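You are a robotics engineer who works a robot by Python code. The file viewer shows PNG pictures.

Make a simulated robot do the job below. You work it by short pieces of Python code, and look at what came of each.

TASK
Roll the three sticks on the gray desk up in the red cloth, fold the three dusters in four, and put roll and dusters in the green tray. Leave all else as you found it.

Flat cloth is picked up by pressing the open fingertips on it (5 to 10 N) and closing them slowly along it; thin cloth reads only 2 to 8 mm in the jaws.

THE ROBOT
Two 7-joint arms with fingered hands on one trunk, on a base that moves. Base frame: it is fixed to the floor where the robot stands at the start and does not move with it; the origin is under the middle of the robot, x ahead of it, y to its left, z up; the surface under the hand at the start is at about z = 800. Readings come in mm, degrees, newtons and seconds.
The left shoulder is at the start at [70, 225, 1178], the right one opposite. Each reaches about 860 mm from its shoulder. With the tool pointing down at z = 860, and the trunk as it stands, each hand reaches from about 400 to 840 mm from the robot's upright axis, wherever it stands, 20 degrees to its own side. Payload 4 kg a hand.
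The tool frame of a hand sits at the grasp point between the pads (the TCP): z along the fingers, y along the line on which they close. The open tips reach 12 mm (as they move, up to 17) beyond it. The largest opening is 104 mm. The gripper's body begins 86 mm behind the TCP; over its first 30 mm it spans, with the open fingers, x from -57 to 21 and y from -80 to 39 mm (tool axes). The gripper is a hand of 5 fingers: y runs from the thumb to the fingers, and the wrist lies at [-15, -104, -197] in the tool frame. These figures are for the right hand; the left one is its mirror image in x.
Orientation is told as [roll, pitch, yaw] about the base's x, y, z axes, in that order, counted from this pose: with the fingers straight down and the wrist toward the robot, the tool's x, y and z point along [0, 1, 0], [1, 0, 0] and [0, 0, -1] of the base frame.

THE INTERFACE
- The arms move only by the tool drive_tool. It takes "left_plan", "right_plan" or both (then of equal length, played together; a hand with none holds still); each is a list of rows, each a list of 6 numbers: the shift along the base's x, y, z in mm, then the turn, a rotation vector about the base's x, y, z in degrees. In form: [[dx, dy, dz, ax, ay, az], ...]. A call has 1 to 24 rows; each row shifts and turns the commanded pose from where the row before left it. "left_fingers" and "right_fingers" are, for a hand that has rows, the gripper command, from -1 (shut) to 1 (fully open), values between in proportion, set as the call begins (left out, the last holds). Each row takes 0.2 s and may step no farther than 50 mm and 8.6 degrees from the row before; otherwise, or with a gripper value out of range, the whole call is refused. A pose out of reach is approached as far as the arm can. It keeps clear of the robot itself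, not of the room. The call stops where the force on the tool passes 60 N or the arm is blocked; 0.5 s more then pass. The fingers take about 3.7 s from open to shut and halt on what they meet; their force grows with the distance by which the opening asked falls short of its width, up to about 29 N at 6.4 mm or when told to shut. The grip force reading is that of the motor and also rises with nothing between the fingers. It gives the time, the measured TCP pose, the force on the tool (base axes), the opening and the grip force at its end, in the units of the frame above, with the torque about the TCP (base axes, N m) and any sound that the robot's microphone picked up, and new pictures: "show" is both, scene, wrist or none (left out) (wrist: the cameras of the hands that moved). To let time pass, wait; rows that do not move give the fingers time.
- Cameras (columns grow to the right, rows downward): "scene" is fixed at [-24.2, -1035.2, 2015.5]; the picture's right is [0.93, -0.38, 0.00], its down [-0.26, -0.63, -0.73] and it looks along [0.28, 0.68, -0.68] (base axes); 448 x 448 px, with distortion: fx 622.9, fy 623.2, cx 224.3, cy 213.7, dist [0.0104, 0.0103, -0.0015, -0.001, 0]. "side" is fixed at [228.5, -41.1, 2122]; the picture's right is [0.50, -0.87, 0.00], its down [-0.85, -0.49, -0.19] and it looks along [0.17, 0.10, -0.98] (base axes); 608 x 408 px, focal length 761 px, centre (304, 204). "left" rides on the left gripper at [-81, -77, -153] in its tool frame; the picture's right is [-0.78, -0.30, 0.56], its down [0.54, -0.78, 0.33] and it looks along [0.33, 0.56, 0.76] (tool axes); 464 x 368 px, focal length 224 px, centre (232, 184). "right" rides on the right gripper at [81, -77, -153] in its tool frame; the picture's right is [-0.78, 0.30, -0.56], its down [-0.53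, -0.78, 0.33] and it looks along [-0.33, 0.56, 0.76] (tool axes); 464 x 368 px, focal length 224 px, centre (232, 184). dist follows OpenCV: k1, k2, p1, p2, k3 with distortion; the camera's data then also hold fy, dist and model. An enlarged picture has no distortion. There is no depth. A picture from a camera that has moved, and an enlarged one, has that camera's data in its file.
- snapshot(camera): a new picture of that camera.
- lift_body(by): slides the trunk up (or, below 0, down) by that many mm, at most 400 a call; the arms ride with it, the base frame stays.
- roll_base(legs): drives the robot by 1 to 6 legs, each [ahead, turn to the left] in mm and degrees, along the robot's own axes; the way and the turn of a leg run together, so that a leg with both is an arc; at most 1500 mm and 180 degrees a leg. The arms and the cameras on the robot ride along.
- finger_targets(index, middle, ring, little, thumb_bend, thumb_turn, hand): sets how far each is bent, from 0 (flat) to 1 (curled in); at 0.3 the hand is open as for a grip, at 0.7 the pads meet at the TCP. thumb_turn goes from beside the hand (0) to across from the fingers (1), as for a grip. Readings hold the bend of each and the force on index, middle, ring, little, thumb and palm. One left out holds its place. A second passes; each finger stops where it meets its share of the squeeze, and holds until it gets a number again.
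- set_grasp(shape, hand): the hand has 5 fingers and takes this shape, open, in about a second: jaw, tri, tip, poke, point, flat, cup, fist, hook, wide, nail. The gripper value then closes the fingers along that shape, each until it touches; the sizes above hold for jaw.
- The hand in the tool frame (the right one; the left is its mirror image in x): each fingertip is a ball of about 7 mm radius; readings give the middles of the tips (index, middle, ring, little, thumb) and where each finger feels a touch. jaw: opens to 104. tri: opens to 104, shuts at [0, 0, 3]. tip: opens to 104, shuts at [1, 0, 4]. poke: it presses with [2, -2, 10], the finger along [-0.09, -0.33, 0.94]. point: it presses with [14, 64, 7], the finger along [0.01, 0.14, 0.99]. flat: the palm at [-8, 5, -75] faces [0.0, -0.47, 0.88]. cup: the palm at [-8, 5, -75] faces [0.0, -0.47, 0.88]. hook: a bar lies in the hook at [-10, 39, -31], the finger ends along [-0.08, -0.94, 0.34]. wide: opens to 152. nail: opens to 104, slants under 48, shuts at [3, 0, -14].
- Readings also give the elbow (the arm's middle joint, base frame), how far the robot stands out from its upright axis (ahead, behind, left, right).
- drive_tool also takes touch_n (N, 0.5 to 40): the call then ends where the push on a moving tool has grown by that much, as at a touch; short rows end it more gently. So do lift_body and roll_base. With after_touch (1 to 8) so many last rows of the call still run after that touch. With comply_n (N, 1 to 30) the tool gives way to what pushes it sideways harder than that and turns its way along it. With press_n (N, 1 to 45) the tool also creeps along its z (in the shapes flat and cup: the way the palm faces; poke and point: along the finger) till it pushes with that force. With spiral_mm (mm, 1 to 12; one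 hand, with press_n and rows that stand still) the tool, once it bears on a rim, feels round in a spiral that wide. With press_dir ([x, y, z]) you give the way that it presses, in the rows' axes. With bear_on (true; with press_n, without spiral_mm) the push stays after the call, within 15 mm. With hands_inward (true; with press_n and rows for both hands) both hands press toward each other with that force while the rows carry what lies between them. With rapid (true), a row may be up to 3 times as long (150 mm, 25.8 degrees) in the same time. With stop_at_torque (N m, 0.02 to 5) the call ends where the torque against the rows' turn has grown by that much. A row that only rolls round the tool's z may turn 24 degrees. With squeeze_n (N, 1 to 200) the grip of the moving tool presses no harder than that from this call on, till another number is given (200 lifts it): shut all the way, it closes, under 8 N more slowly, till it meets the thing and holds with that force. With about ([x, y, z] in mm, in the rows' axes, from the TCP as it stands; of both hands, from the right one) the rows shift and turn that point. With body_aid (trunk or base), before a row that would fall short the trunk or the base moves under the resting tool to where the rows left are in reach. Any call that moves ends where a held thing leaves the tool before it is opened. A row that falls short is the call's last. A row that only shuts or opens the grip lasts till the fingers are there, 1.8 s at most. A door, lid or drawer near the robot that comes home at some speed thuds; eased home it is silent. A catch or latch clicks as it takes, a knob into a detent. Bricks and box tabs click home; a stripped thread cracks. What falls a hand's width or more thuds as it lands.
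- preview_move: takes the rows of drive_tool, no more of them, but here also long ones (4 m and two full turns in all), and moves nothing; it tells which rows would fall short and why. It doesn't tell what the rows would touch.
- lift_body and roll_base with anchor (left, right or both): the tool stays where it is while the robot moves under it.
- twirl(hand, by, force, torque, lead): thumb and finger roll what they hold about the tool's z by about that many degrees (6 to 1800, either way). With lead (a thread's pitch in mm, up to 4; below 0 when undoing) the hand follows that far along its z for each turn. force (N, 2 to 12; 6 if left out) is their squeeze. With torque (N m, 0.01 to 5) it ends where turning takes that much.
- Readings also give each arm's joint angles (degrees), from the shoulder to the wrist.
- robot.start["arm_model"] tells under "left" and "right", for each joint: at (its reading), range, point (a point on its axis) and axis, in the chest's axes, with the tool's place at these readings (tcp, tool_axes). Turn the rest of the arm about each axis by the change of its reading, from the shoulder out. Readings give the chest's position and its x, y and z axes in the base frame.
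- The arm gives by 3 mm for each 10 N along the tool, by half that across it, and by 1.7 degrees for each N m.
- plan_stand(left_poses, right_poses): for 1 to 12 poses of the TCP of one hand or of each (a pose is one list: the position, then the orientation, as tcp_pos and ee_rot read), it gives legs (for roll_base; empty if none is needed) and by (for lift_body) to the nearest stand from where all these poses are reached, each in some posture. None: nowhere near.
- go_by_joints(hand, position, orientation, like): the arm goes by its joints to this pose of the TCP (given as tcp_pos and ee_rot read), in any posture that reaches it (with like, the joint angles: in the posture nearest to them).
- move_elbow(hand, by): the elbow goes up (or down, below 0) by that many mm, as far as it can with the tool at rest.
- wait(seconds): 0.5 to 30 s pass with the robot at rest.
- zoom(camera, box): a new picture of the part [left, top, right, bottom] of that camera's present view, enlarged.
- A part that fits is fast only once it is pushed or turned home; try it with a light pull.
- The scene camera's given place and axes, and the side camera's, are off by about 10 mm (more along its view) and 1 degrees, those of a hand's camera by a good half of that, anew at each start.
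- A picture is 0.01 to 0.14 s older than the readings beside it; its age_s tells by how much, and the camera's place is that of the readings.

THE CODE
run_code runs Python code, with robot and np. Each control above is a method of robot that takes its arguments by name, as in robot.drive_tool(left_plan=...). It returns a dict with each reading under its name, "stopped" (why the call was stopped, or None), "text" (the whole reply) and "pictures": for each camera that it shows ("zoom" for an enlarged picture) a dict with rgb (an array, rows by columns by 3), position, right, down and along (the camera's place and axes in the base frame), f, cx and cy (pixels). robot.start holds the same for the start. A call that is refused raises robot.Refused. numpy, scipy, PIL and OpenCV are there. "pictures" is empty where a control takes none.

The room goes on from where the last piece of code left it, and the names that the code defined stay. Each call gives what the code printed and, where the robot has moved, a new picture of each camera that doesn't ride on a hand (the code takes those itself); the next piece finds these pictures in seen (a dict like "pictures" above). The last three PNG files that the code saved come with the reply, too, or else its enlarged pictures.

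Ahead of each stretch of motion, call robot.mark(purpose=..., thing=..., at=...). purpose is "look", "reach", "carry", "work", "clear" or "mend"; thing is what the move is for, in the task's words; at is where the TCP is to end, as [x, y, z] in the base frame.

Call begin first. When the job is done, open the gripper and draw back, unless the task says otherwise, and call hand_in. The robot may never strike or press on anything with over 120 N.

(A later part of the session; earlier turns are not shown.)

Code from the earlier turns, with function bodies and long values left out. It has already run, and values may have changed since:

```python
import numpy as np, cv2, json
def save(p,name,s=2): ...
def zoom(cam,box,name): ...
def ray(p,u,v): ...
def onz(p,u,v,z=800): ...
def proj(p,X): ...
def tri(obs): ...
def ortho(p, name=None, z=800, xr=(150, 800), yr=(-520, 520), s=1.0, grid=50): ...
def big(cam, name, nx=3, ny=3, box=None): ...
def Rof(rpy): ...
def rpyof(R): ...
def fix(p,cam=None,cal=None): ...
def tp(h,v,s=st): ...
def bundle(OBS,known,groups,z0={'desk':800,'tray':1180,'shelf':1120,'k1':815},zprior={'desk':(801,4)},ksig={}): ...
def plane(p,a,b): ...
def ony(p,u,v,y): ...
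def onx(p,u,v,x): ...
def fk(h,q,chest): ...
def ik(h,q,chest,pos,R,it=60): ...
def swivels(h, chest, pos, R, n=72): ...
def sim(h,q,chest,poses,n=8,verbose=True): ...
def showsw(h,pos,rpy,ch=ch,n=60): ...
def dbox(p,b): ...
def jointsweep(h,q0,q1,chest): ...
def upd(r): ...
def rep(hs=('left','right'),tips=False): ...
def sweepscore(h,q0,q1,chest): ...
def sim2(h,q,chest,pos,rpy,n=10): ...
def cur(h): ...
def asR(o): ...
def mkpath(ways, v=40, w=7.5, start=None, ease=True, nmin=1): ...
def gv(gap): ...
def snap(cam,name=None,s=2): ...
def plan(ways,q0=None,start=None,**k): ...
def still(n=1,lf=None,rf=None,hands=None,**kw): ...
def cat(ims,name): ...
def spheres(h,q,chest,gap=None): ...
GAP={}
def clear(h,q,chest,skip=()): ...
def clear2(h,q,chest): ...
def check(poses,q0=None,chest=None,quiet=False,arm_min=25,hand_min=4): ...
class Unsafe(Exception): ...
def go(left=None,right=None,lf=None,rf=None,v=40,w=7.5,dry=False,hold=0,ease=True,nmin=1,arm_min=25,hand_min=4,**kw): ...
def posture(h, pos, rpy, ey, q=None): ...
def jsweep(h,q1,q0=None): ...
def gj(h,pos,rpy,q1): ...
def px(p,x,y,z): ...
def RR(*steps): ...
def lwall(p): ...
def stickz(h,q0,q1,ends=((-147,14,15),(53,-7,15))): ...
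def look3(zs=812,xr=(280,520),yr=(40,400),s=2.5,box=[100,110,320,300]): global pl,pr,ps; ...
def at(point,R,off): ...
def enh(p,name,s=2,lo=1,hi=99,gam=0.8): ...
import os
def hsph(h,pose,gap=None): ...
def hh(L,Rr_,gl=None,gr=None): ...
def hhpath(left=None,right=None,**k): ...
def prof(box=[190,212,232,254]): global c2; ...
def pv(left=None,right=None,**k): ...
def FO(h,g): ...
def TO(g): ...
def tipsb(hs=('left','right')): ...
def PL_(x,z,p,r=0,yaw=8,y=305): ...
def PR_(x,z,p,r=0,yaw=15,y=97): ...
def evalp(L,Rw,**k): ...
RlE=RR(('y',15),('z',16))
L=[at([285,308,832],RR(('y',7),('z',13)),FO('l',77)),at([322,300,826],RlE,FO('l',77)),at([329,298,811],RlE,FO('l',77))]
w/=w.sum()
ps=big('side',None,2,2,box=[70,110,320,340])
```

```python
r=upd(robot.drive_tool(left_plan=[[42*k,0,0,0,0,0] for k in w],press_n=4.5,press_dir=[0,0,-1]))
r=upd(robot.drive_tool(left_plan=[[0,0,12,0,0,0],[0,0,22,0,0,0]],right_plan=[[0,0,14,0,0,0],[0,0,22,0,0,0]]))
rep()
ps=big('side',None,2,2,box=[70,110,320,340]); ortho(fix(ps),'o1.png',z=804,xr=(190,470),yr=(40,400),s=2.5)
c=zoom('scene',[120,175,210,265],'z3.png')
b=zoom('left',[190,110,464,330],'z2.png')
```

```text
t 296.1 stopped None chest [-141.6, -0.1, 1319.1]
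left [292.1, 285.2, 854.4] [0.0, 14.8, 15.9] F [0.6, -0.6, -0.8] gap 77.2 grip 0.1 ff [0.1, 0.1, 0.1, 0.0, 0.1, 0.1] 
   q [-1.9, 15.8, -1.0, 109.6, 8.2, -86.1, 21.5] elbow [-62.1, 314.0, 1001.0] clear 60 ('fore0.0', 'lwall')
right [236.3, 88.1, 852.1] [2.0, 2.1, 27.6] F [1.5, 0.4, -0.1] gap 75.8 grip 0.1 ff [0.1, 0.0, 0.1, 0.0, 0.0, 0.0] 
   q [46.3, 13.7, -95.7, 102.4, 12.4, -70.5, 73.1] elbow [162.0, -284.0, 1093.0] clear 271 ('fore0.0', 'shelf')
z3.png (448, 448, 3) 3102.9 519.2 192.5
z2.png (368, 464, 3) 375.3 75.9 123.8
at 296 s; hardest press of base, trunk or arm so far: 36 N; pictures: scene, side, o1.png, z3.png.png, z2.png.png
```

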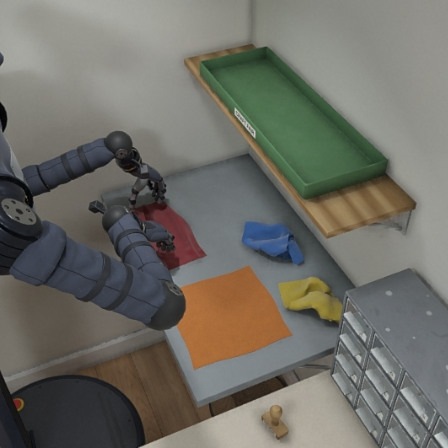

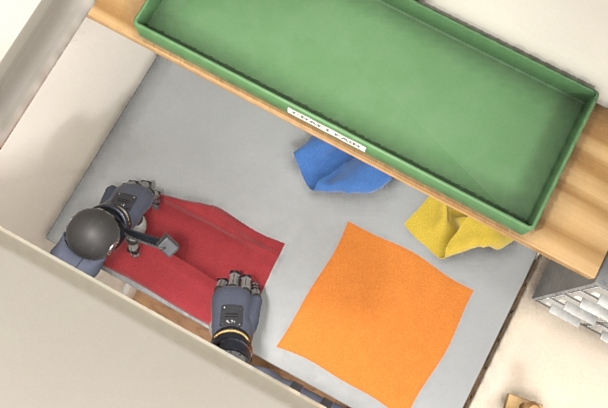

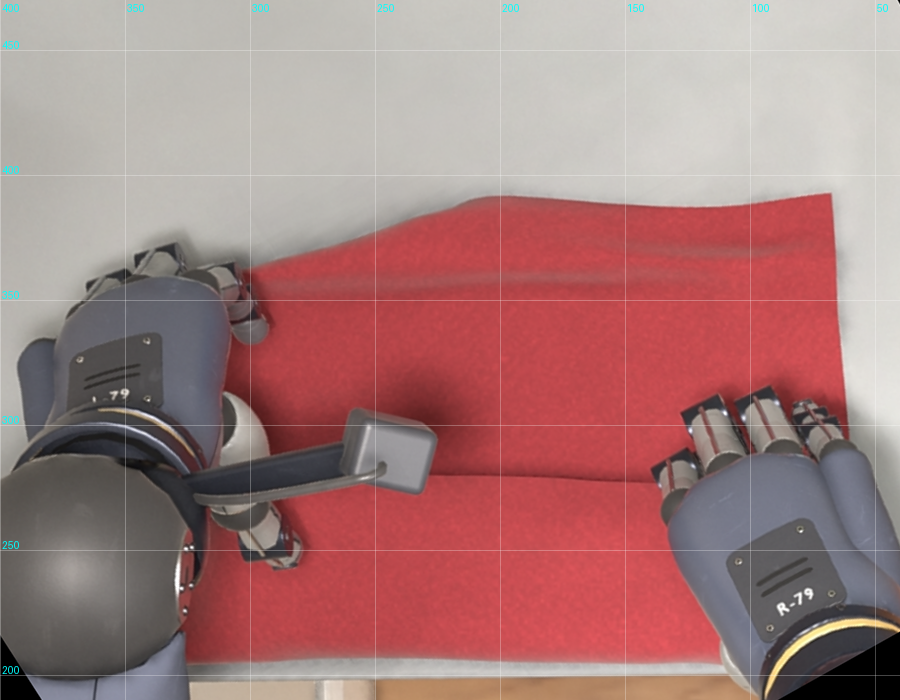

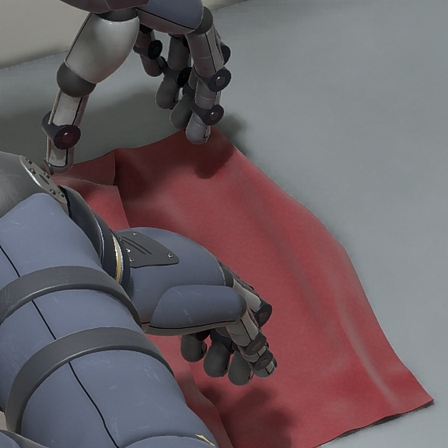

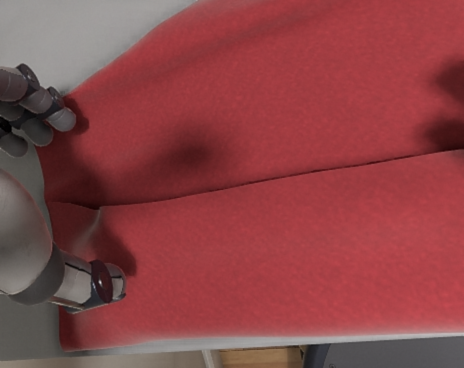

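```python
def Y90(lean,yaw=90,p=1.5): return RR(('y',p),('z',yaw),('y',lean))
GAP['left']=GAP['right']=26
L=[([335,285,868],RR(('y',8),('z',52))),([358,283,850],Y90(0,85)),([358,282,820],Y90(0))]
Rw=[([310,92,872],RR(('y',2),('z',58))),([374,100,852],Y90(0,86)),([377,100,820],Y90(0))]
L2=[([358,269,812],Y90(0)),([400,269,835],Y90(5)),([340,269,850],Y90(-20)),([270,269,850],Y90(-42)),([222,269,840],Y90(-55))]
R2=[([377,113,812],Y90(0)),([420,113,835],Y90(5)),([345,113,850],Y90(-20)),([270,113,850],Y90(-42)),([215,113,835],Y90(-55))]
print(evalp(L,Rw),evalp(L+L2,Rw+R2))
pv(left=L+L2,right=Rw+R2,v=50,w=8)
GAP['left']=GAP['right']=None
```

```text
{'left': (67, 56, 307, 16, np.float64(0.0)), 'right': (118, 56, -216, 25, np.float64(0.0)), 'hh': (61, 14, 12)} {'left': (67, 49, 307, 15, np.float64(0.0)), 'right': (95, 49, -145, 12, np.float64(0.0)), 'hh': (33, 13, 9)}
 chk left 20 rows q [-35.  -5.  -6. 110. -73. -44. 150.] elbow [-245.  192. 1039.] err 0.0 margin 15 arm 68 ('fore0.0', 'lwall') hand 55 ('hand10', 'desk')
 chk right 20 rows q [  35.   13. -107.   98.  -35.  -58.   21.] elbow [ 112. -280. 1050.] err 0.0 margin 14 arm 92 ('fore0.8', 'shelf') hand 55 ('hand10', 'desk')
every row is in reach
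left fingertips at the last pose, as now bent (base frame): [[230.0, 314.0, 842.0], [220.0, 315.0, 828.0], [207.0, 315.0, 816.0], [188.0, 315.0, 812.0], [224.0, 223.0, 839.0]]
right fingertips at the last pose, as now bent (base frame): [[215.0, 158.0, 827.0], [225.0, 157.0, 841.0], [231.0, 159.0, 856.0], [229.0, 161.0, 877.0], [216.0, 68.0, 834.0]]
at 296 s; hardest press of base, trunk or arm so far: 36 N; pictures: scene, side
```

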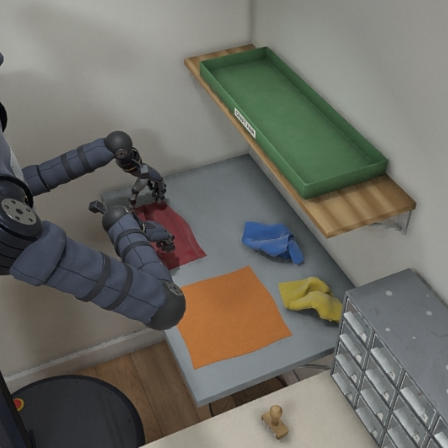

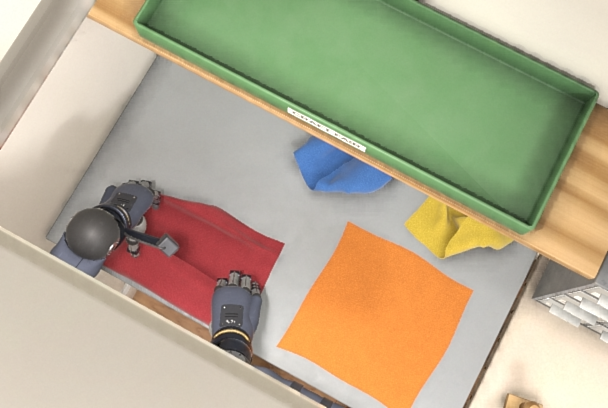

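```python
robot.mark(purpose='reach',thing='far edge of the red cloth',at=[358,282,813])
go(left=L[:2]+[([358,282,832],Y90(0))],right=Rw[:2]+[([377,100,832],Y90(0))],lf=gv(26),rf=gv(26),v=30,w=7.5)
rep(); tipsb()
ps=big('side',None,2,2,box=[70,110,320,340]); ortho(fix(ps),'o1.png',z=804,xr=(190,470),yr=(40,400),s=2.5)
a=zoom('right',[120,120,330,290],'z1.png')
b=zoom('left',[140,120,350,290],'z2.png')
```

```text
t 299.2 stopped None chest [-141.6, -0.1, 1319.3]
left [358.0, 281.8, 832.2] [0.0, 1.6, 90.0] F [1.5, -0.4, -0.4] gap 26.2 grip 0.1 ff [0.0, 0.0, 0.1, 0.0, 0.0, 0.0] 
   q [16.4, 4.8, -13.2, 83.0, -27.3, -103.8, 95.7] elbow [40.0, 248.0, 1009.0] clear 103 ('hand5', 'lwall')
right [376.2, 100.2, 831.8] [0.1, 1.4, 90.1] F [0.0, -0.7, 1.4] gap 26.2 grip 0.0 ff [0.0, 0.1, 0.0, 0.0, 0.0, 0.0] 
   q [61.5, 2.9, -97.3, 53.1, 101.6, -40.4, -53.1] elbow [218.0, -222.0, 1160.0] clear 122 ('hand14', 'shelf')
left [[363.8, 301.8, 827.4], [346.2, 301.8, 826.8], [330.2, 303.3, 831.6], [316.2, 303.9, 844.5], [357.8, 261.2, 829.6]]
right [[370.1, 118.9, 827.2], [387.1, 121.0, 827.3], [403.4, 120.8, 831.1], [419.5, 123.4, 842.8], [376.6, 79.1, 829.9]]
z1.png (368, 464, 3) 485.7 247.2 138.5
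z2.png (368, 464, 3) 485.7 203.9 138.5
at 299 s; hardest press of base, trunk or arm so far: 36 N; pictures: scene, side, o1.png, z1.png.png, z2.png.png
```

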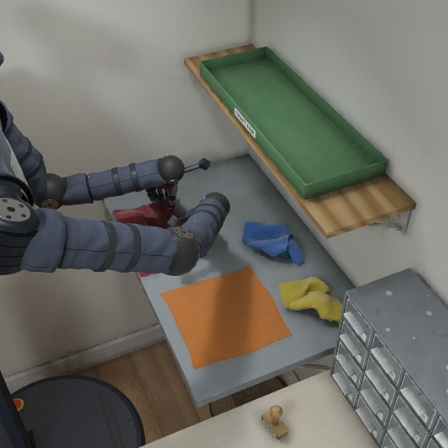

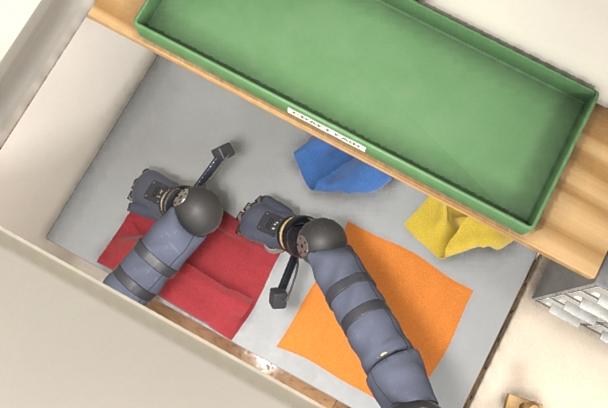

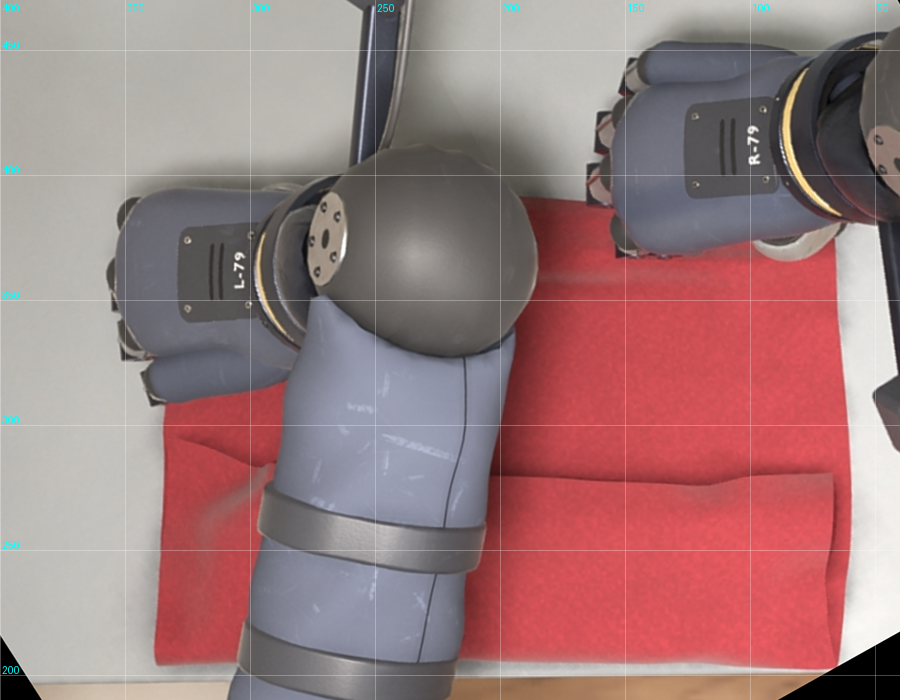

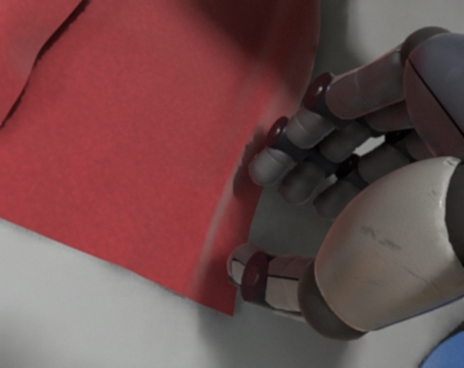

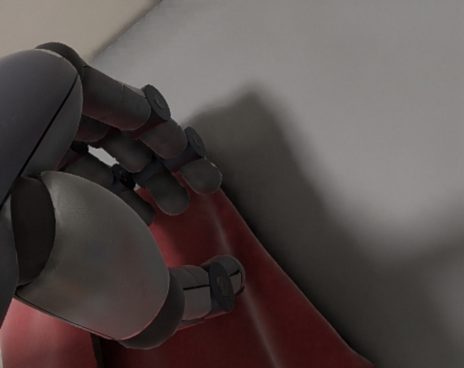

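```python
b=zoom('left',[230,190,400,368],'z2.png'); enh(b,'z2e',2,gam=0.7); os.remove('z2.png.png')
```

```text
z2.png (368, 464, 3) 463.9 60.4 -12.4
at 299 s; hardest press of base, trunk or arm so far: 36 N; pictures: z2e.png
```

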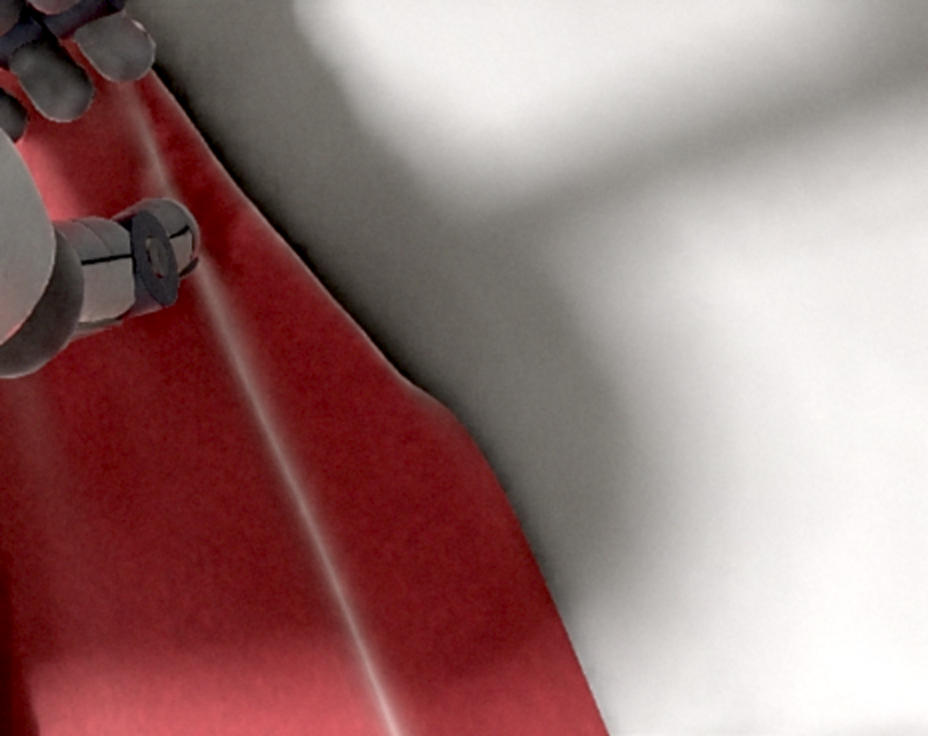

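```python
go(left=[([355,284,815],Y90(0))],right=[([376,100,815],Y90(0))],v=12)
r=still(6,hands=['left','right'],press_n=8); rep()
```

```text
{'left_mean force': [1.39, 0.74, 6.81], 'left_touch': [[-9.1, 21.4, 12.9], None, None, None, None], 'right_mean force': [0.49, -1.34, 5.44], 'right_touch': [[10.5, 19.8, 12.0], None, None, None, None], 'hardest press of base, trunk or arm so far': '36 N', 'stops so far': 1}
t 301.7 stopped None chest [-143.2, -0.6, 1319.4]
left [355.9, 284.7, 813.1] [-0.2, 1.1, 90.0] F [1.5, 1.3, 9.6] gap 24.1 grip 0.1 ff [1.5, 0.0, 0.0, 0.1, 0.1, 0.0] 
   q [15.8, 4.6, -13.1, 79.9, -27.7, -100.5, 97.4] elbow [37.0, 247.0, 1008.0] clear 101 ('hand5', 'lwall')
right [375.5, 101.0, 812.7] [0.0, 1.1, 90.1] F [0.4, -1.5, 7.9] gap 26.7 grip 0.1 ff [0.7, 0.1, 0.0, 0.0, 0.0, 0.1] 
   q [58.7, 1.0, -95.6, 48.0, 102.3, -40.4, -57.8] elbow [210.0, -211.0, 1146.0] clear 137 ('fore0.8', 'shelf')
at 302 s; hardest press of base, trunk or arm so far: 36 N; pictures: scene, side
```

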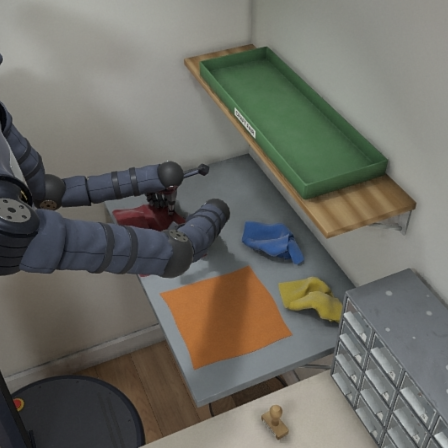

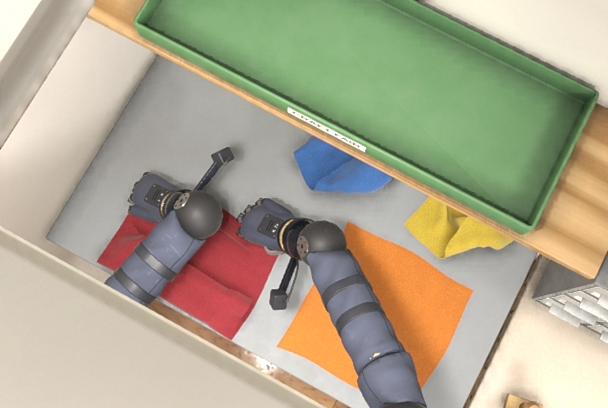

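```python
w=np.array([0.3,1,1,1,1,0.5,0,0,0]); w/=w.sum()
r=upd(robot.drive_tool(left_plan=[[0,-9*k,0,0,0,0] for k in w],right_plan=[[0,9*k,0,0,0,0] for k in w],left_fingers=-1,right_fingers=-1,press_n=8,squeeze_n=12))
rep()
r=upd(robot.drive_tool(left_plan=[[0,0,6,0,0,0],[2,0,8,0,0,0],[3,0,6,0,0,0]],right_plan=[[0,0,6,0,0,0],[1,0,8,0,0,0],[1,0,6,0,0,0]]))
rep()
a=zoom('right',[150,150,320,290],'z1.png')
b=zoom('left',[150,150,340,330],'z2.png')
c=zoom('scene',[130,185,220,275],'z3.png')
```

```text
t 305.5 stopped None chest [-142.9, -0.5, 1319.4]
left [355.6, 276.4, 811.8] [-0.2, 1.4, 90.0] F [0.8, 2.6, 7.5] gap 0.0 grip 11.5 ff [0.0, 0.0, 0.1, 0.0, 1.0, 0.0] 
   q [15.8, 3.8, -13.4, 79.7, -28.1, -100.6, 97.8] elbow [37.0, 242.0, 1008.0] clear 114 ('hand7', 'lwall')
right [375.9, 109.3, 812.2] [-0.2, 1.4, 90.1] F [0.6, -3.5, 8.7] gap 0.0 grip 11.8 ff [0.0, 0.1, 0.0, 0.0, 0.0, 0.0] 
   q [58.7, -0.6, -95.6, 46.4, 101.7, -40.5, -57.3] elbow [209.0, -202.0, 1146.0] clear 136 ('fore0.8', 'shelf')
t 306.7 stopped None chest [-141.1, 0.2, 1319.3]
left [360.7, 275.2, 827.2] [0.1, 1.6, 89.9] F [0.1, 0.3, -0.8] gap 0.0 grip 12.0 ff [0.0, 0.0, 0.0, 0.1, 0.0, 0.1] 
   q [16.8, 3.7, -13.2, 81.5, -28.2, -103.0, 96.2] elbow [42.0, 241.0, 1009.0] clear 114 ('hand7', 'lwall')
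right [378.5, 109.3, 829.1] [-0.1, 1.6, 90.1] F [0.2, -0.6, 1.1] gap 0.0 grip 9.8 ff [0.0, 0.1, 0.1, 0.0, 0.1, 0.1] 
   q [60.7, 1.0, -95.9, 50.4, 100.3, -41.1, -53.5] elbow [215.0, -211.0, 1156.0] clear 121 ('hand14', 'shelf')
z1.png (368, 464, 3) 589.8 224.1 89.4
z2.png (368, 464, 3) 458.7 205.4 69.5
z3.png (448, 448, 3) 3100.0 469.1 142.8
at 307 s; hardest press of base, trunk or arm so far: 36 N; pictures: scene, side, z1.png.png, z2.png.png, z3.png.png
```

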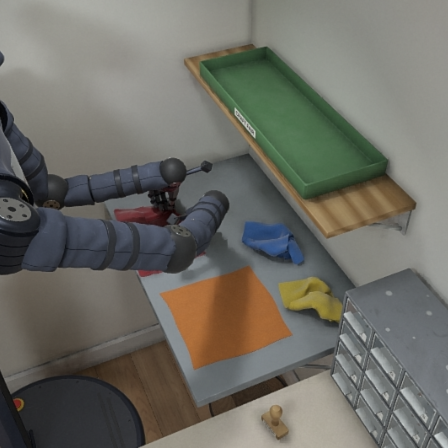

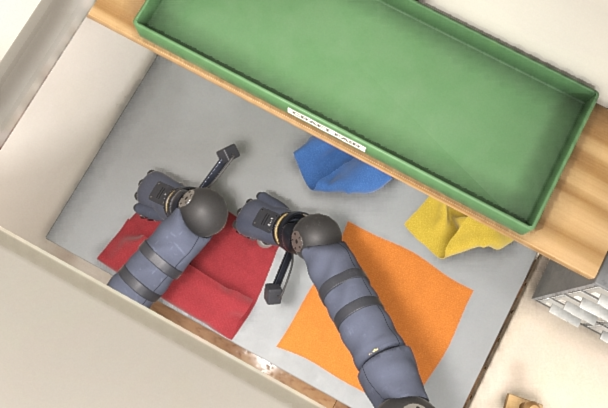

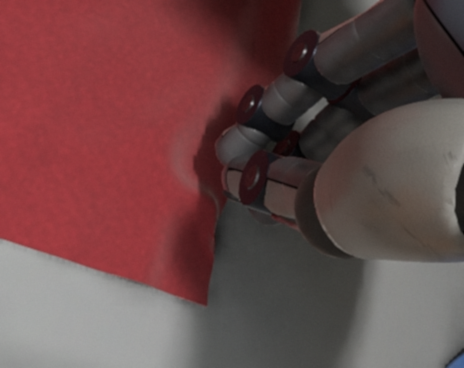

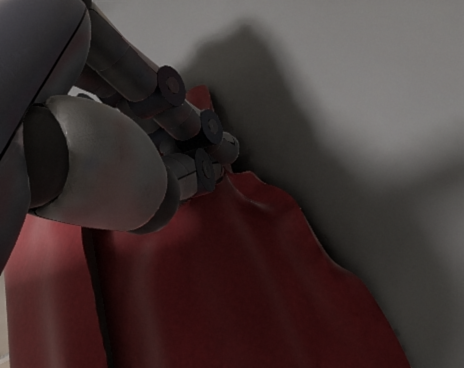

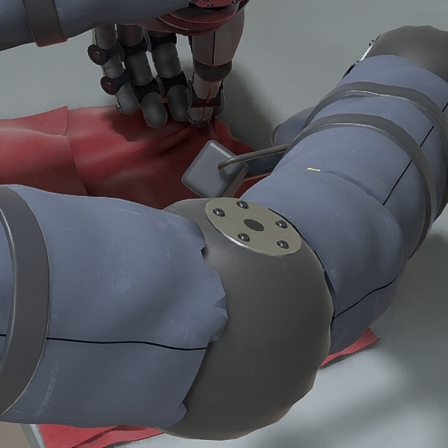

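```python
robot.mark(purpose='work',thing='red cloth: wrap the tail over the bundle',at=[410,275,840])
L=[([385,275,834],Y90(0)),([408,275,840],Y90(0))]; Rw=[([400,109,835],Y90(0)),([424,109,840],Y90(0))]
print(evalp(L,Rw))
go(left=L,right=Rw,v=10)
rep()
a=zoom('right',[60,100,320,330],'z1.png')
b=zoom('left',[130,140,380,368],'z2.png')
ps=big('side',None,2,2,box=[70,110,320,340]); ortho(fix(ps),'o1.png',z=810,xr=(190,470),yr=(40,400),s=2.5)
```

```text
{'left': (138, 70, 238, 13, np.float64(0.0)), 'right': (91, 71, -165, 16, np.float64(0.0)), 'hh': (48, 14, 12)}
t 308.5 stopped None chest [-141.4, 0.1, 1319.3]
left [407.2, 274.9, 840.0] [0.1, 1.6, 90.0] F [-0.3, -1.3, -0.5] gap 0.0 grip 6.5 ff [0.0, 0.0, 0.0, 0.0, 0.1, 0.0] 
   q [25.3, 2.3, -12.5, 71.3, -28.1, -101.1, 95.8] elbow [87.0, 234.0, 1029.0] clear 114 ('hand14', 'shelf')
right [423.3, 109.0, 840.4] [0.1, 1.5, 90.1] F [-0.3, -0.8, 0.9] gap 0.0 grip 2.9 ff [0.0, 0.0, 0.0, 0.0, 0.0, 0.0] 
   q [61.0, -6.9, -88.8, 31.2, 105.5, -48.7, -67.6] elbow [213.0, -166.0, 1162.0] clear 91 ('fore0.8', 'shelf')
z1.png (368, 464, 3) 359.0 299.2 134.4
z2.png (368, 464, 3) 362.2 194.9 71.0
at 309 s; hardest press of base, trunk or arm so far: 36 N; pictures: scene, side, z1.png.png, z2.png.png, o1.png
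```

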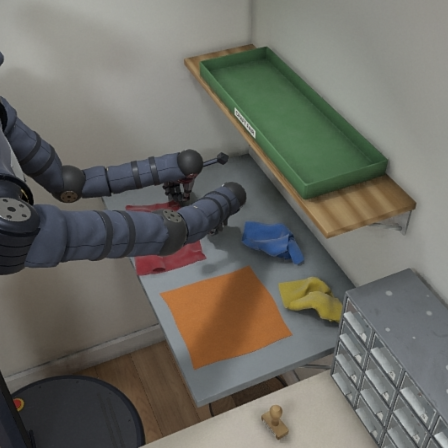

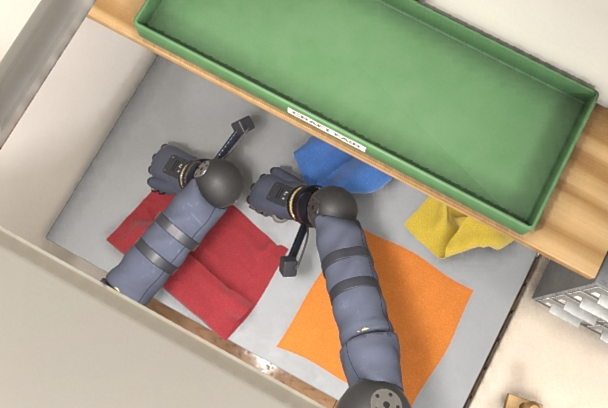

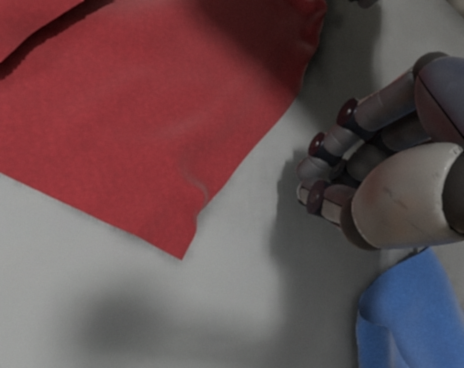

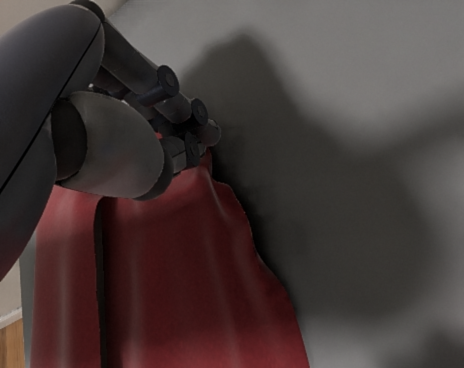

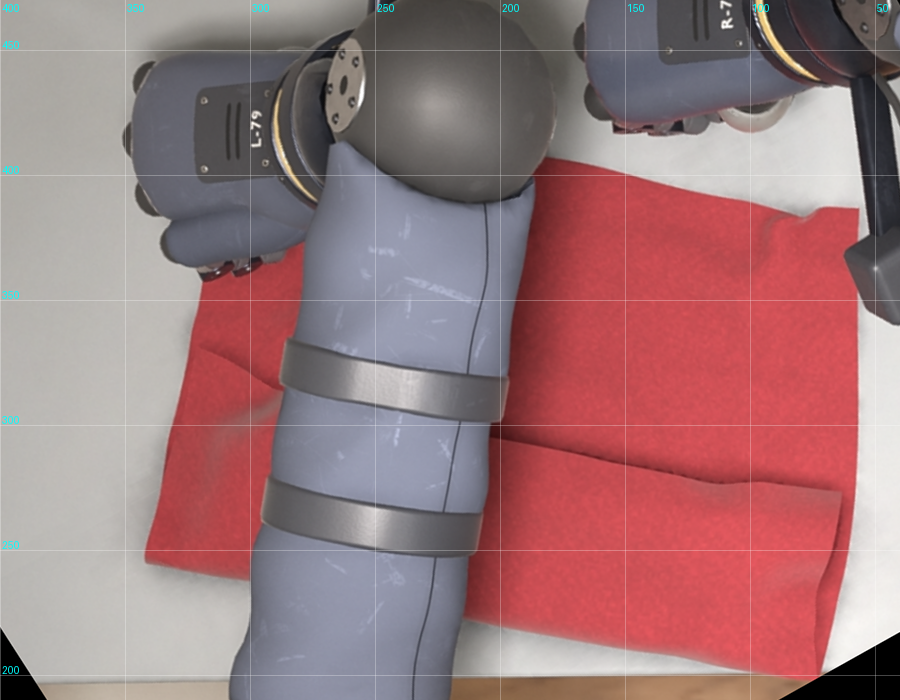

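```python
robot.mark(purpose='mend',thing='far edge of the red cloth, right end',at=[372,103,812])
Rr=Y90(0,82,0.3)
go(right=[([385,104,836],Rr),([372,103,815],Rr)],rf=gv(36),v=9,hold=1)
r=still(6,hands=['right'],press_n=9); rep(('right',),tips=True)
a=zoom('right',[150,130,340,300],'z1.png')
```

```text
{'left_mean force': [0.12, -1.21, -0.29], 'right_mean force': [0.01, -0.18, 7.18], 'hardest press of base, trunk or arm so far': '36 N', 'stops so far': 1}
t 313.3 stopped None chest [-142.4, -0.1, 1319.1]
right [372.6, 103.9, 812.2] [-0.2, 0.1, 81.9] F [-0.4, -0.5, 9.0] gap 37.0 grip 0.1 ff [0.0, 0.1, 0.1, 0.0, 0.4, 0.0] 
   q [59.4, 3.8, -98.8, 54.9, 95.3, -32.9, -41.8] elbow [211.0, -227.0, 1148.0] clear 147 ('fore0.8', 'shelf')
   tips [[6.8, 24.4, 3.7], [-11.0, 24.8, 4.1], [-27.7, 26.1, 0.3], [-42.2, 28.0, -11.7], [-0.1, -25.7, 2.0]] bend [0.56, 0.57, 0.56, 0.56, 0.56, 1.0]
z1.png (368, 464, 3) 485.7 203.9 116.9
at 313 s; hardest press of base, trunk or arm so far: 36 N; pictures: scene, side, z1.png.png
```

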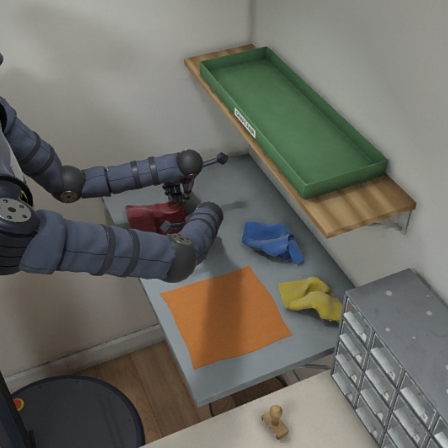

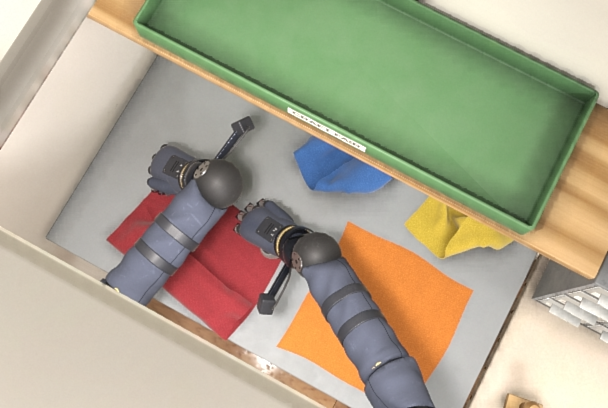

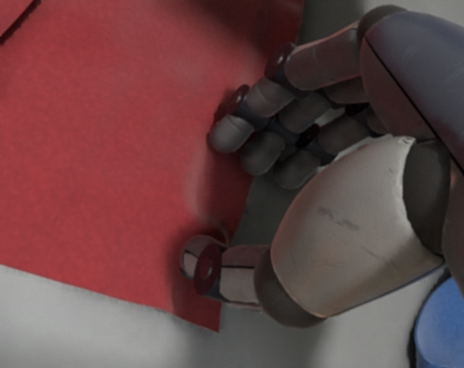

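```python
rows=[[0,0,0,-0.6,0.08,0]]+[[0.15,1,0,0,0,0]]*7+[[0]*6]*3
r=upd(robot.drive_tool(right_plan=rows,right_fingers=-1,press_n=9,squeeze_n=20))
rep(('right',),tips=True)
a=zoom('right',[150,130,340,300],'z1.png')
r=upd(robot.drive_tool(right_plan=[[0,0,8,0,0,0],[0,0,10,0,0,0],[0,0,8,0,0,0]],left_plan=[[0]*6]*3,left_fingers=-1,squeeze_n=20))
rep(tips=True)
a=zoom('right',[150,130,340,300],'z2.png')
b=zoom('left',[150,150,340,330],'z3.png')
```

```text
t 316.0 stopped None chest [-142.6, -0.1, 1319.1]
right [373.7, 111.1, 812.7] [0.0, 0.8, 81.9] F [-1.1, -1.2, 9.8] gap 0.0 grip 20.0 ff [0.0, 0.0, 0.0, 0.0, 0.0, 0.1] 
   q [59.4, 2.0, -98.7, 53.0, 95.1, -33.8, -41.5] elbow [211.0, -217.0, 1149.0] clear 146 ('fore0.8', 'shelf')
   tips [[6.6, 3.3, 3.6], [-11.6, 0.4, 3.4], [-28.3, -0.1, -0.6], [-42.2, 1.8, -11.7], [-0.4, -6.1, 4.7]] bend [0.7, 0.71, 0.72, 0.72, 0.7, 1.0]
z1.png (368, 464, 3) 485.7 203.9 116.9
t 317.1 stopped None chest [-141.2, 0.4, 1319.1]
left [407.6, 275.3, 839.9] [0.1, 1.6, 90.0] F [0.4, -0.6, -0.7] gap 0.0 grip 3.1 ff [0.1, 0.0, 0.1, 0.0, 0.0, 0.0] 
   q [25.3, 2.3, -12.5, 71.3, -28.1, -101.1, 95.8] elbow [87.0, 234.0, 1029.0] clear 114 ('hand14', 'shelf')
   tips [[-8.2, 1.3, 3.6], [10.8, 2.7, 4.8], [27.9, 3.1, 0.4], [42.7, 6.7, -12.0], [2.8, -5.5, 1.5]] bend [0.71, 0.71, 0.71, 0.71, 0.69, 1.0]
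right [373.2, 109.8, 834.5] [0.1, 0.9, 81.9] F [-0.2, 0.0, 0.1] gap 0.0 grip 19.7 ff [0.0, 0.0, 0.1, 0.0, 0.1, 0.0] 
   q [62.1, 4.2, -99.3, 58.6, 92.8, -34.7, -36.0] elbow [219.0, -230.0, 1162.0] clear 130 ('hand14', 'shelf')
   tips [[6.2, 4.5, 4.0], [-11.6, 0.4, 3.4], [-28.3, -0.1, -0.6], [-42.2, 1.8, -11.7], [-0.4, -6.1, 4.7]] bend [0.7, 0.71, 0.72, 0.72, 0.7, 1.0]
z2.png (368, 464, 3) 485.7 203.9 116.9
z3.png (368, 464, 3) 458.7 205.4 69.5
at 317 s; hardest press of base, trunk or arm so far: 36 N; pictures: scene, side, z1.png.png, z2.png.png, z3.png.png
```

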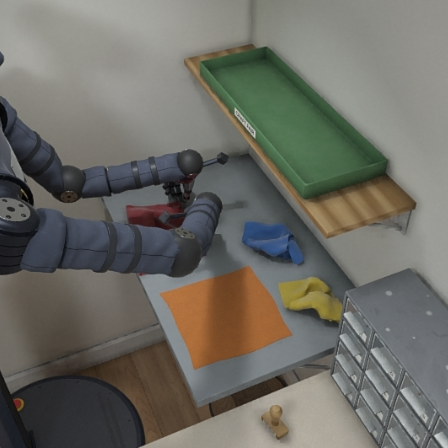

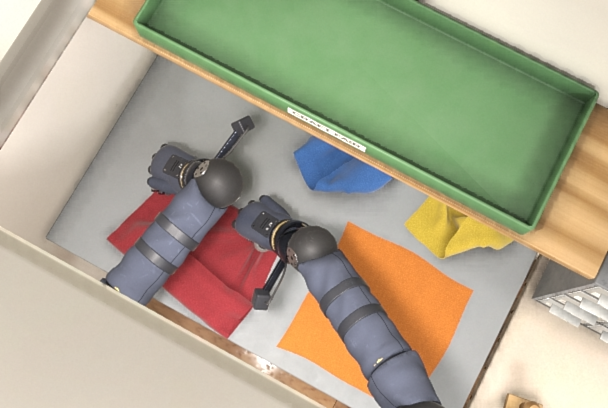

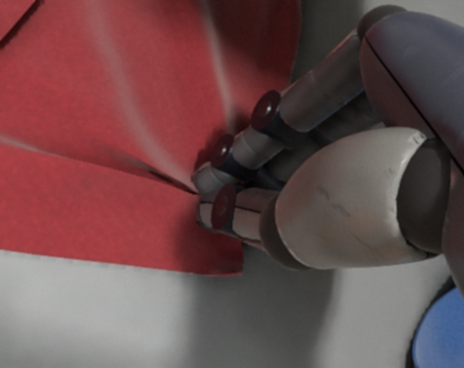

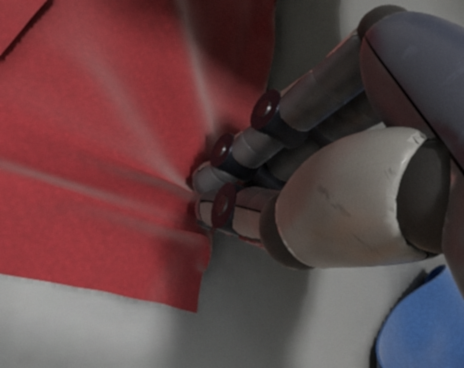

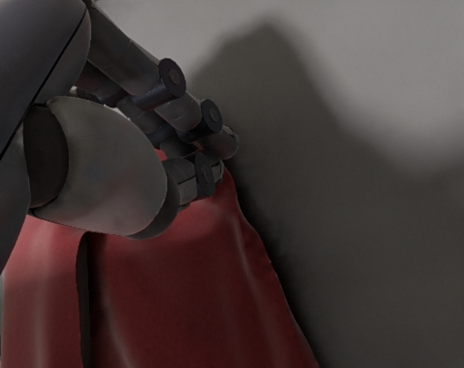

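```python
robot.mark(purpose='work',thing='red cloth: wrap the tail over the bundle',at=[420,112,836])
go(right=[([400,112,835],Y90(-2,85,1)),([422,114,836],Y90(-5,88,1))],v=10)
rep()
ps=big('side',None,2,2,box=[70,110,320,340]); ortho(fix(ps),'o1.png',z=810,xr=(190,470),yr=(40,400),s=2.5)
a=zoom('right',[0,0,330,300],'z1.png')
b=zoom('left',[100,140,380,368],'z2.png')
```

```text
t 318.8 stopped None chest [-141.4, 0.3, 1319.1]
left [407.5, 275.2, 839.8] [0.1, 1.6, 90.0] F [0.5, -0.6, -0.7] gap 0.0 grip 2.8 ff [0.1, 0.1, 0.0, 0.1, 0.1, 0.0] 
   q [25.3, 2.3, -12.5, 71.3, -28.1, -101.1, 95.8] elbow [87.0, 234.0, 1029.0] clear 114 ('hand14', 'shelf')
right [421.9, 114.5, 836.0] [-5.1, 1.0, 87.9] F [-0.6, -0.5, 0.8] gap 0.0 grip 19.9 ff [0.0, 0.0, 0.0, 0.0, 0.0, 0.1] 
   q [60.5, -2.7, -91.9, 41.9, 98.7, -40.1, -58.5] elbow [214.0, -190.0, 1157.0] clear 105 ('hand14', 'shelf')
z1.png (368, 464, 3) 275.2 284.6 225.7
z2.png (368, 464, 3) 362.2 219.1 71.0
at 319 s; hardest press of base, trunk or arm so far: 36 N; pictures: scene, side, o1.png, z1.png.png, z2.png.png
```

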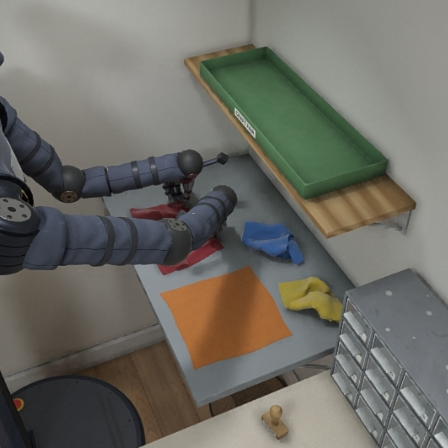

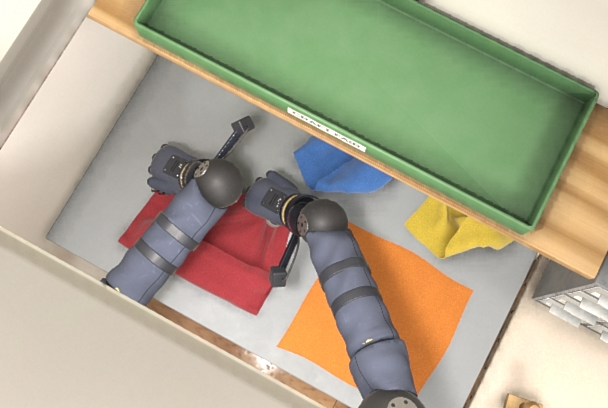

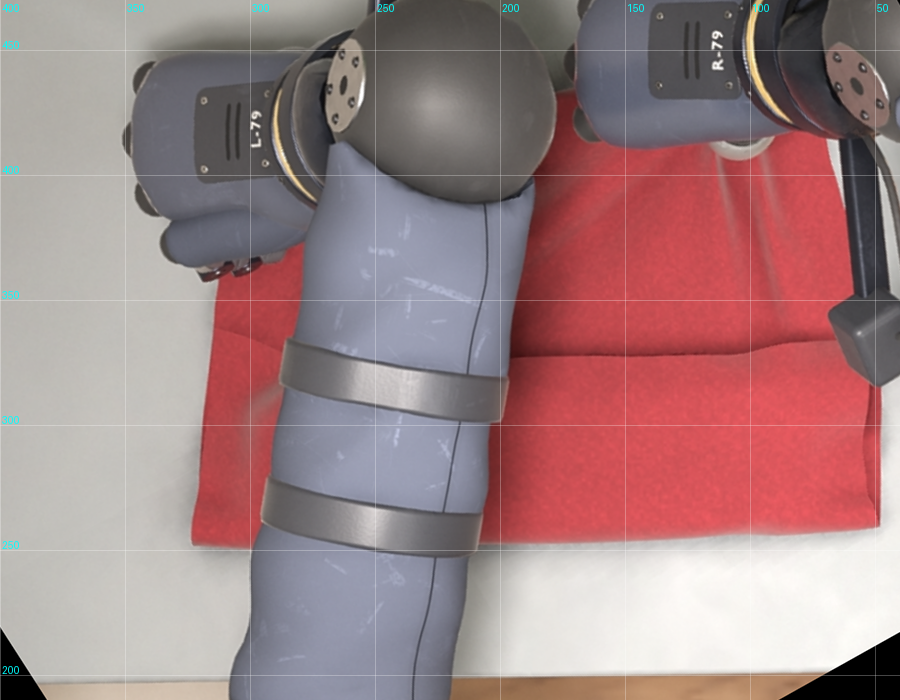

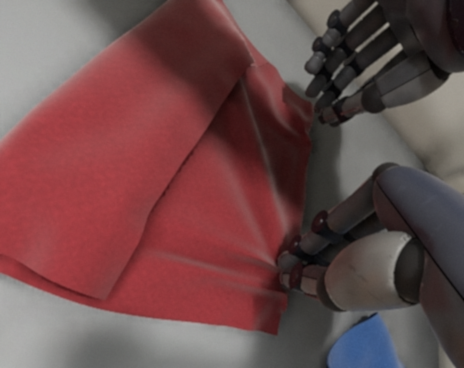

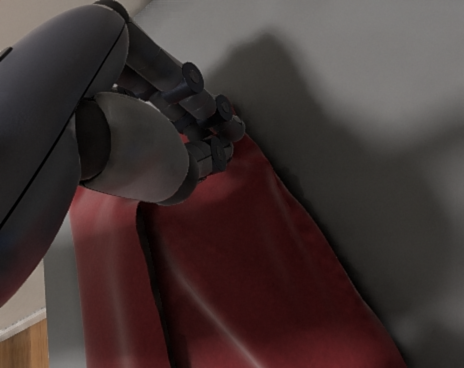

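```python
a=zoom('right',[140,30,290,150],'z1.png'); enh(a,'z1e',2); os.remove('z1.png.png')
b=zoom('left',[190,180,330,300],'z2.png'); enh(b,'z2e',2); os.remove('z2.png.png')
A=fix(a,'right'); B=fix(b,'left')
```

```text
z1.png (368, 464, 3) 688.1 284.1 472.3
z2.png (368, 464, 3) 688.1 146.1 12.3
at 319 s; hardest press of base, trunk or arm so far: 36 N; pictures: z1e.png, z2e.png
```

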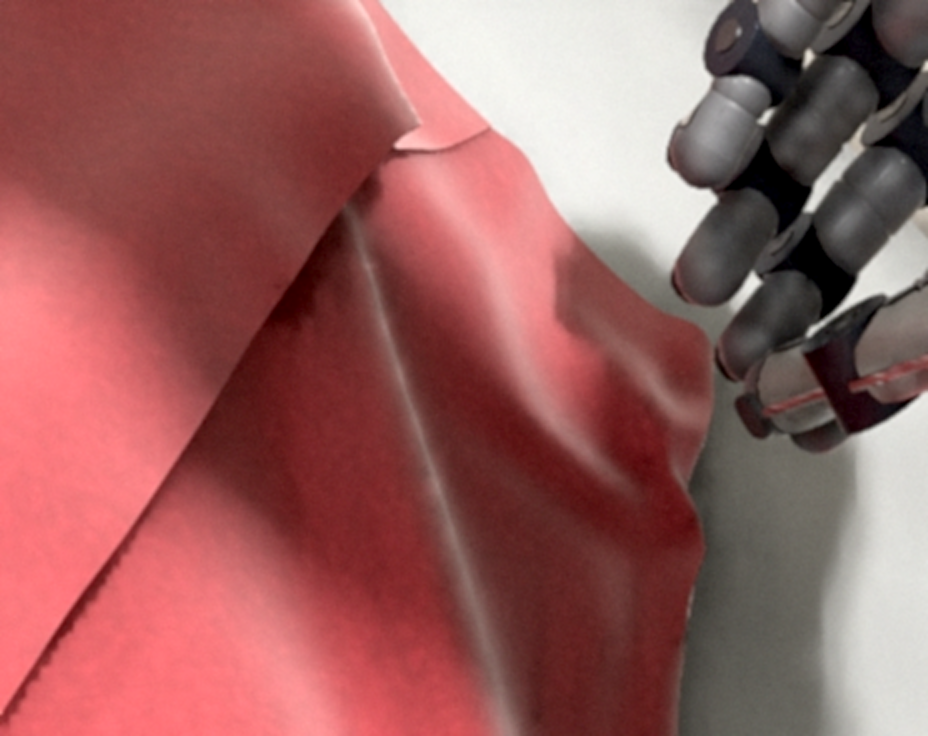

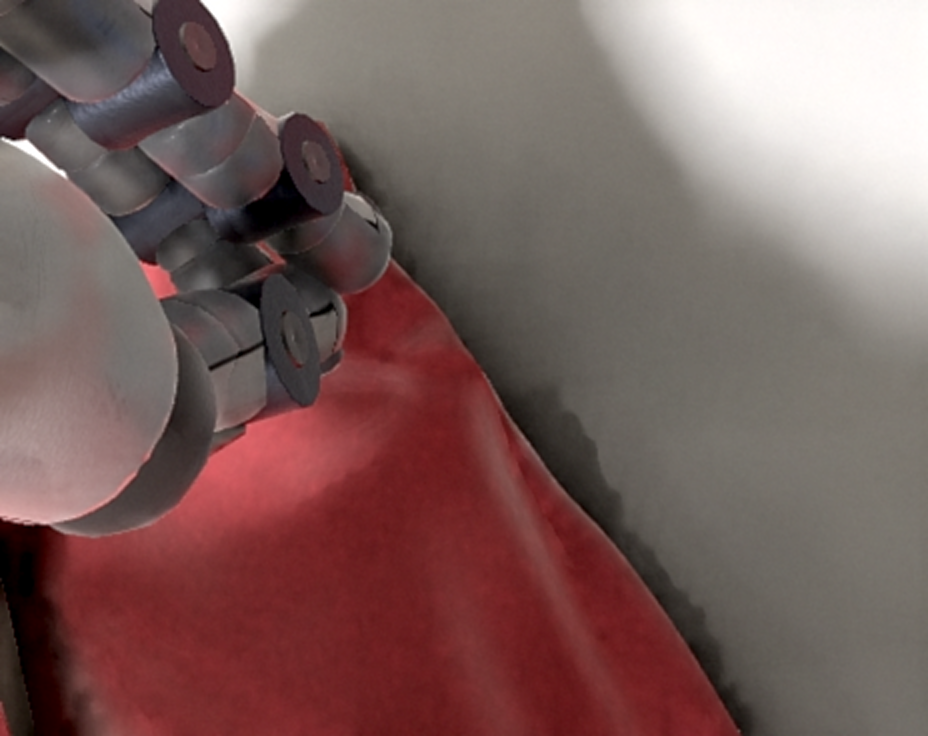

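```python
def match(A,ptsA,B,polyB,n=40):
    EB=np.concatenate([np.linspace(polyB[i],polyB[i+1],n) for i in range(len(polyB)-1)])
    for u,v in ptsA:
        res=[tri([(A,u,v),(B,*e)]) for e in EB]; k=np.argmin([r[1][0] for r in res]); print((u,v),EB[k].round(0),res[k][0].round(1),res[k][1])
pa=[(356,175),(353,215),(345,245),(352,275),(345,315),(338,365)]
pb=[(165,62),(180,97),(197,130),(220,155),(250,202),(275,238),(305,272),(335,315),(370,366)]
match(A,pa,B,pb)
c=zoom('scene',[160,185,230,255],'z3.png')
pl=big('left','bleft2',1,1,box=[130,140,464,368]); save(pl,'bleft2.png',2)
```

```text
(356, 175) [165.  62.] [404.9 314.1 804.1] [1.7, 1.7]
(353, 215) [190. 116.] [408.6 289.3 807. ] [0.0, 0.0]
(345, 245) [218. 153.] [411.7 274.7 804. ] [0.1, 0.1]
(352, 275) [248. 198.] [416.8 256.3 809.3] [0.0, 0.0]
(345, 315) [290. 255.] [421.  237.8 807.3] [0.1, 0.1]
(338, 365) [346. 331.] [426.2 215.4 805.8] [0.1, 0.1]
z3.png (448, 448, 3) 3987.8 411.3 183.7
at 319 s; hardest press of base, trunk or arm so far: 36 N; pictures: z3.png.png, bleft2.png
```

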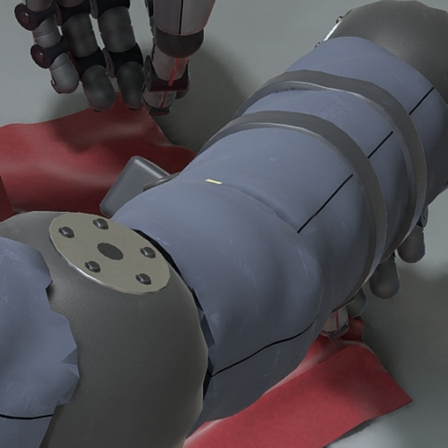

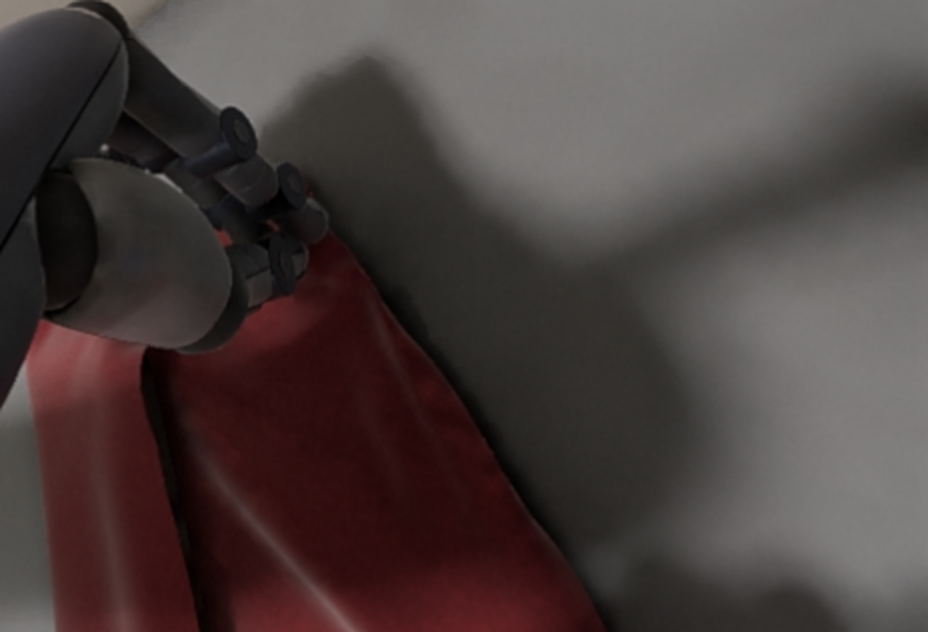

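```python
robot.mark(purpose='mend',thing='far edge of the red cloth, left end',at=[394,278,812])
Rl=Y90(0,92,0.6)
go(left=[([400,278,836],Rl),([394,279,815],Rl)],lf=gv(36),v=5,hold=1)
r=still(6,hands=['left'],press_n=9); rep(('left',),tips=True)
b=zoom('left',[150,130,340,300],'z1.png')
```

```text
{'left_mean force': [-1.8, -0.17, 7.05], 'right_mean force': [-0.34, -0.36, 0.54], 'hardest press of base, trunk or arm so far': '36 N', 'stops so far': 1}
t 322.8 stopped None chest [-142.8, -0.5, 1319.1]
left [394.5, 279.0, 812.4] [-0.3, -0.1, 92.1] F [-2.3, -0.6, 9.1] gap 36.1 grip 0.0 ff [0.0, 0.0, 0.0, 0.0, 0.3, 0.1] 
   q [23.5, 1.7, -12.4, 68.1, -30.0, -98.2, 100.1] elbow [78.0, 231.0, 1024.0] clear 105 ('hand5', 'lwall')
   tips [[-5.8, 24.4, 4.6], [11.0, 24.6, 4.5], [28.3, 25.7, 1.3], [43.2, 26.7, -11.7], [-0.2, -25.8, 2.5]] bend [0.57, 0.56, 0.56, 0.56, 0.57, 1.0]
z1.png (368, 464, 3) 485.7 203.9 116.9
at 323 s; hardest press of base, trunk or arm so far: 36 N; pictures: scene, side, z1.png.png
```

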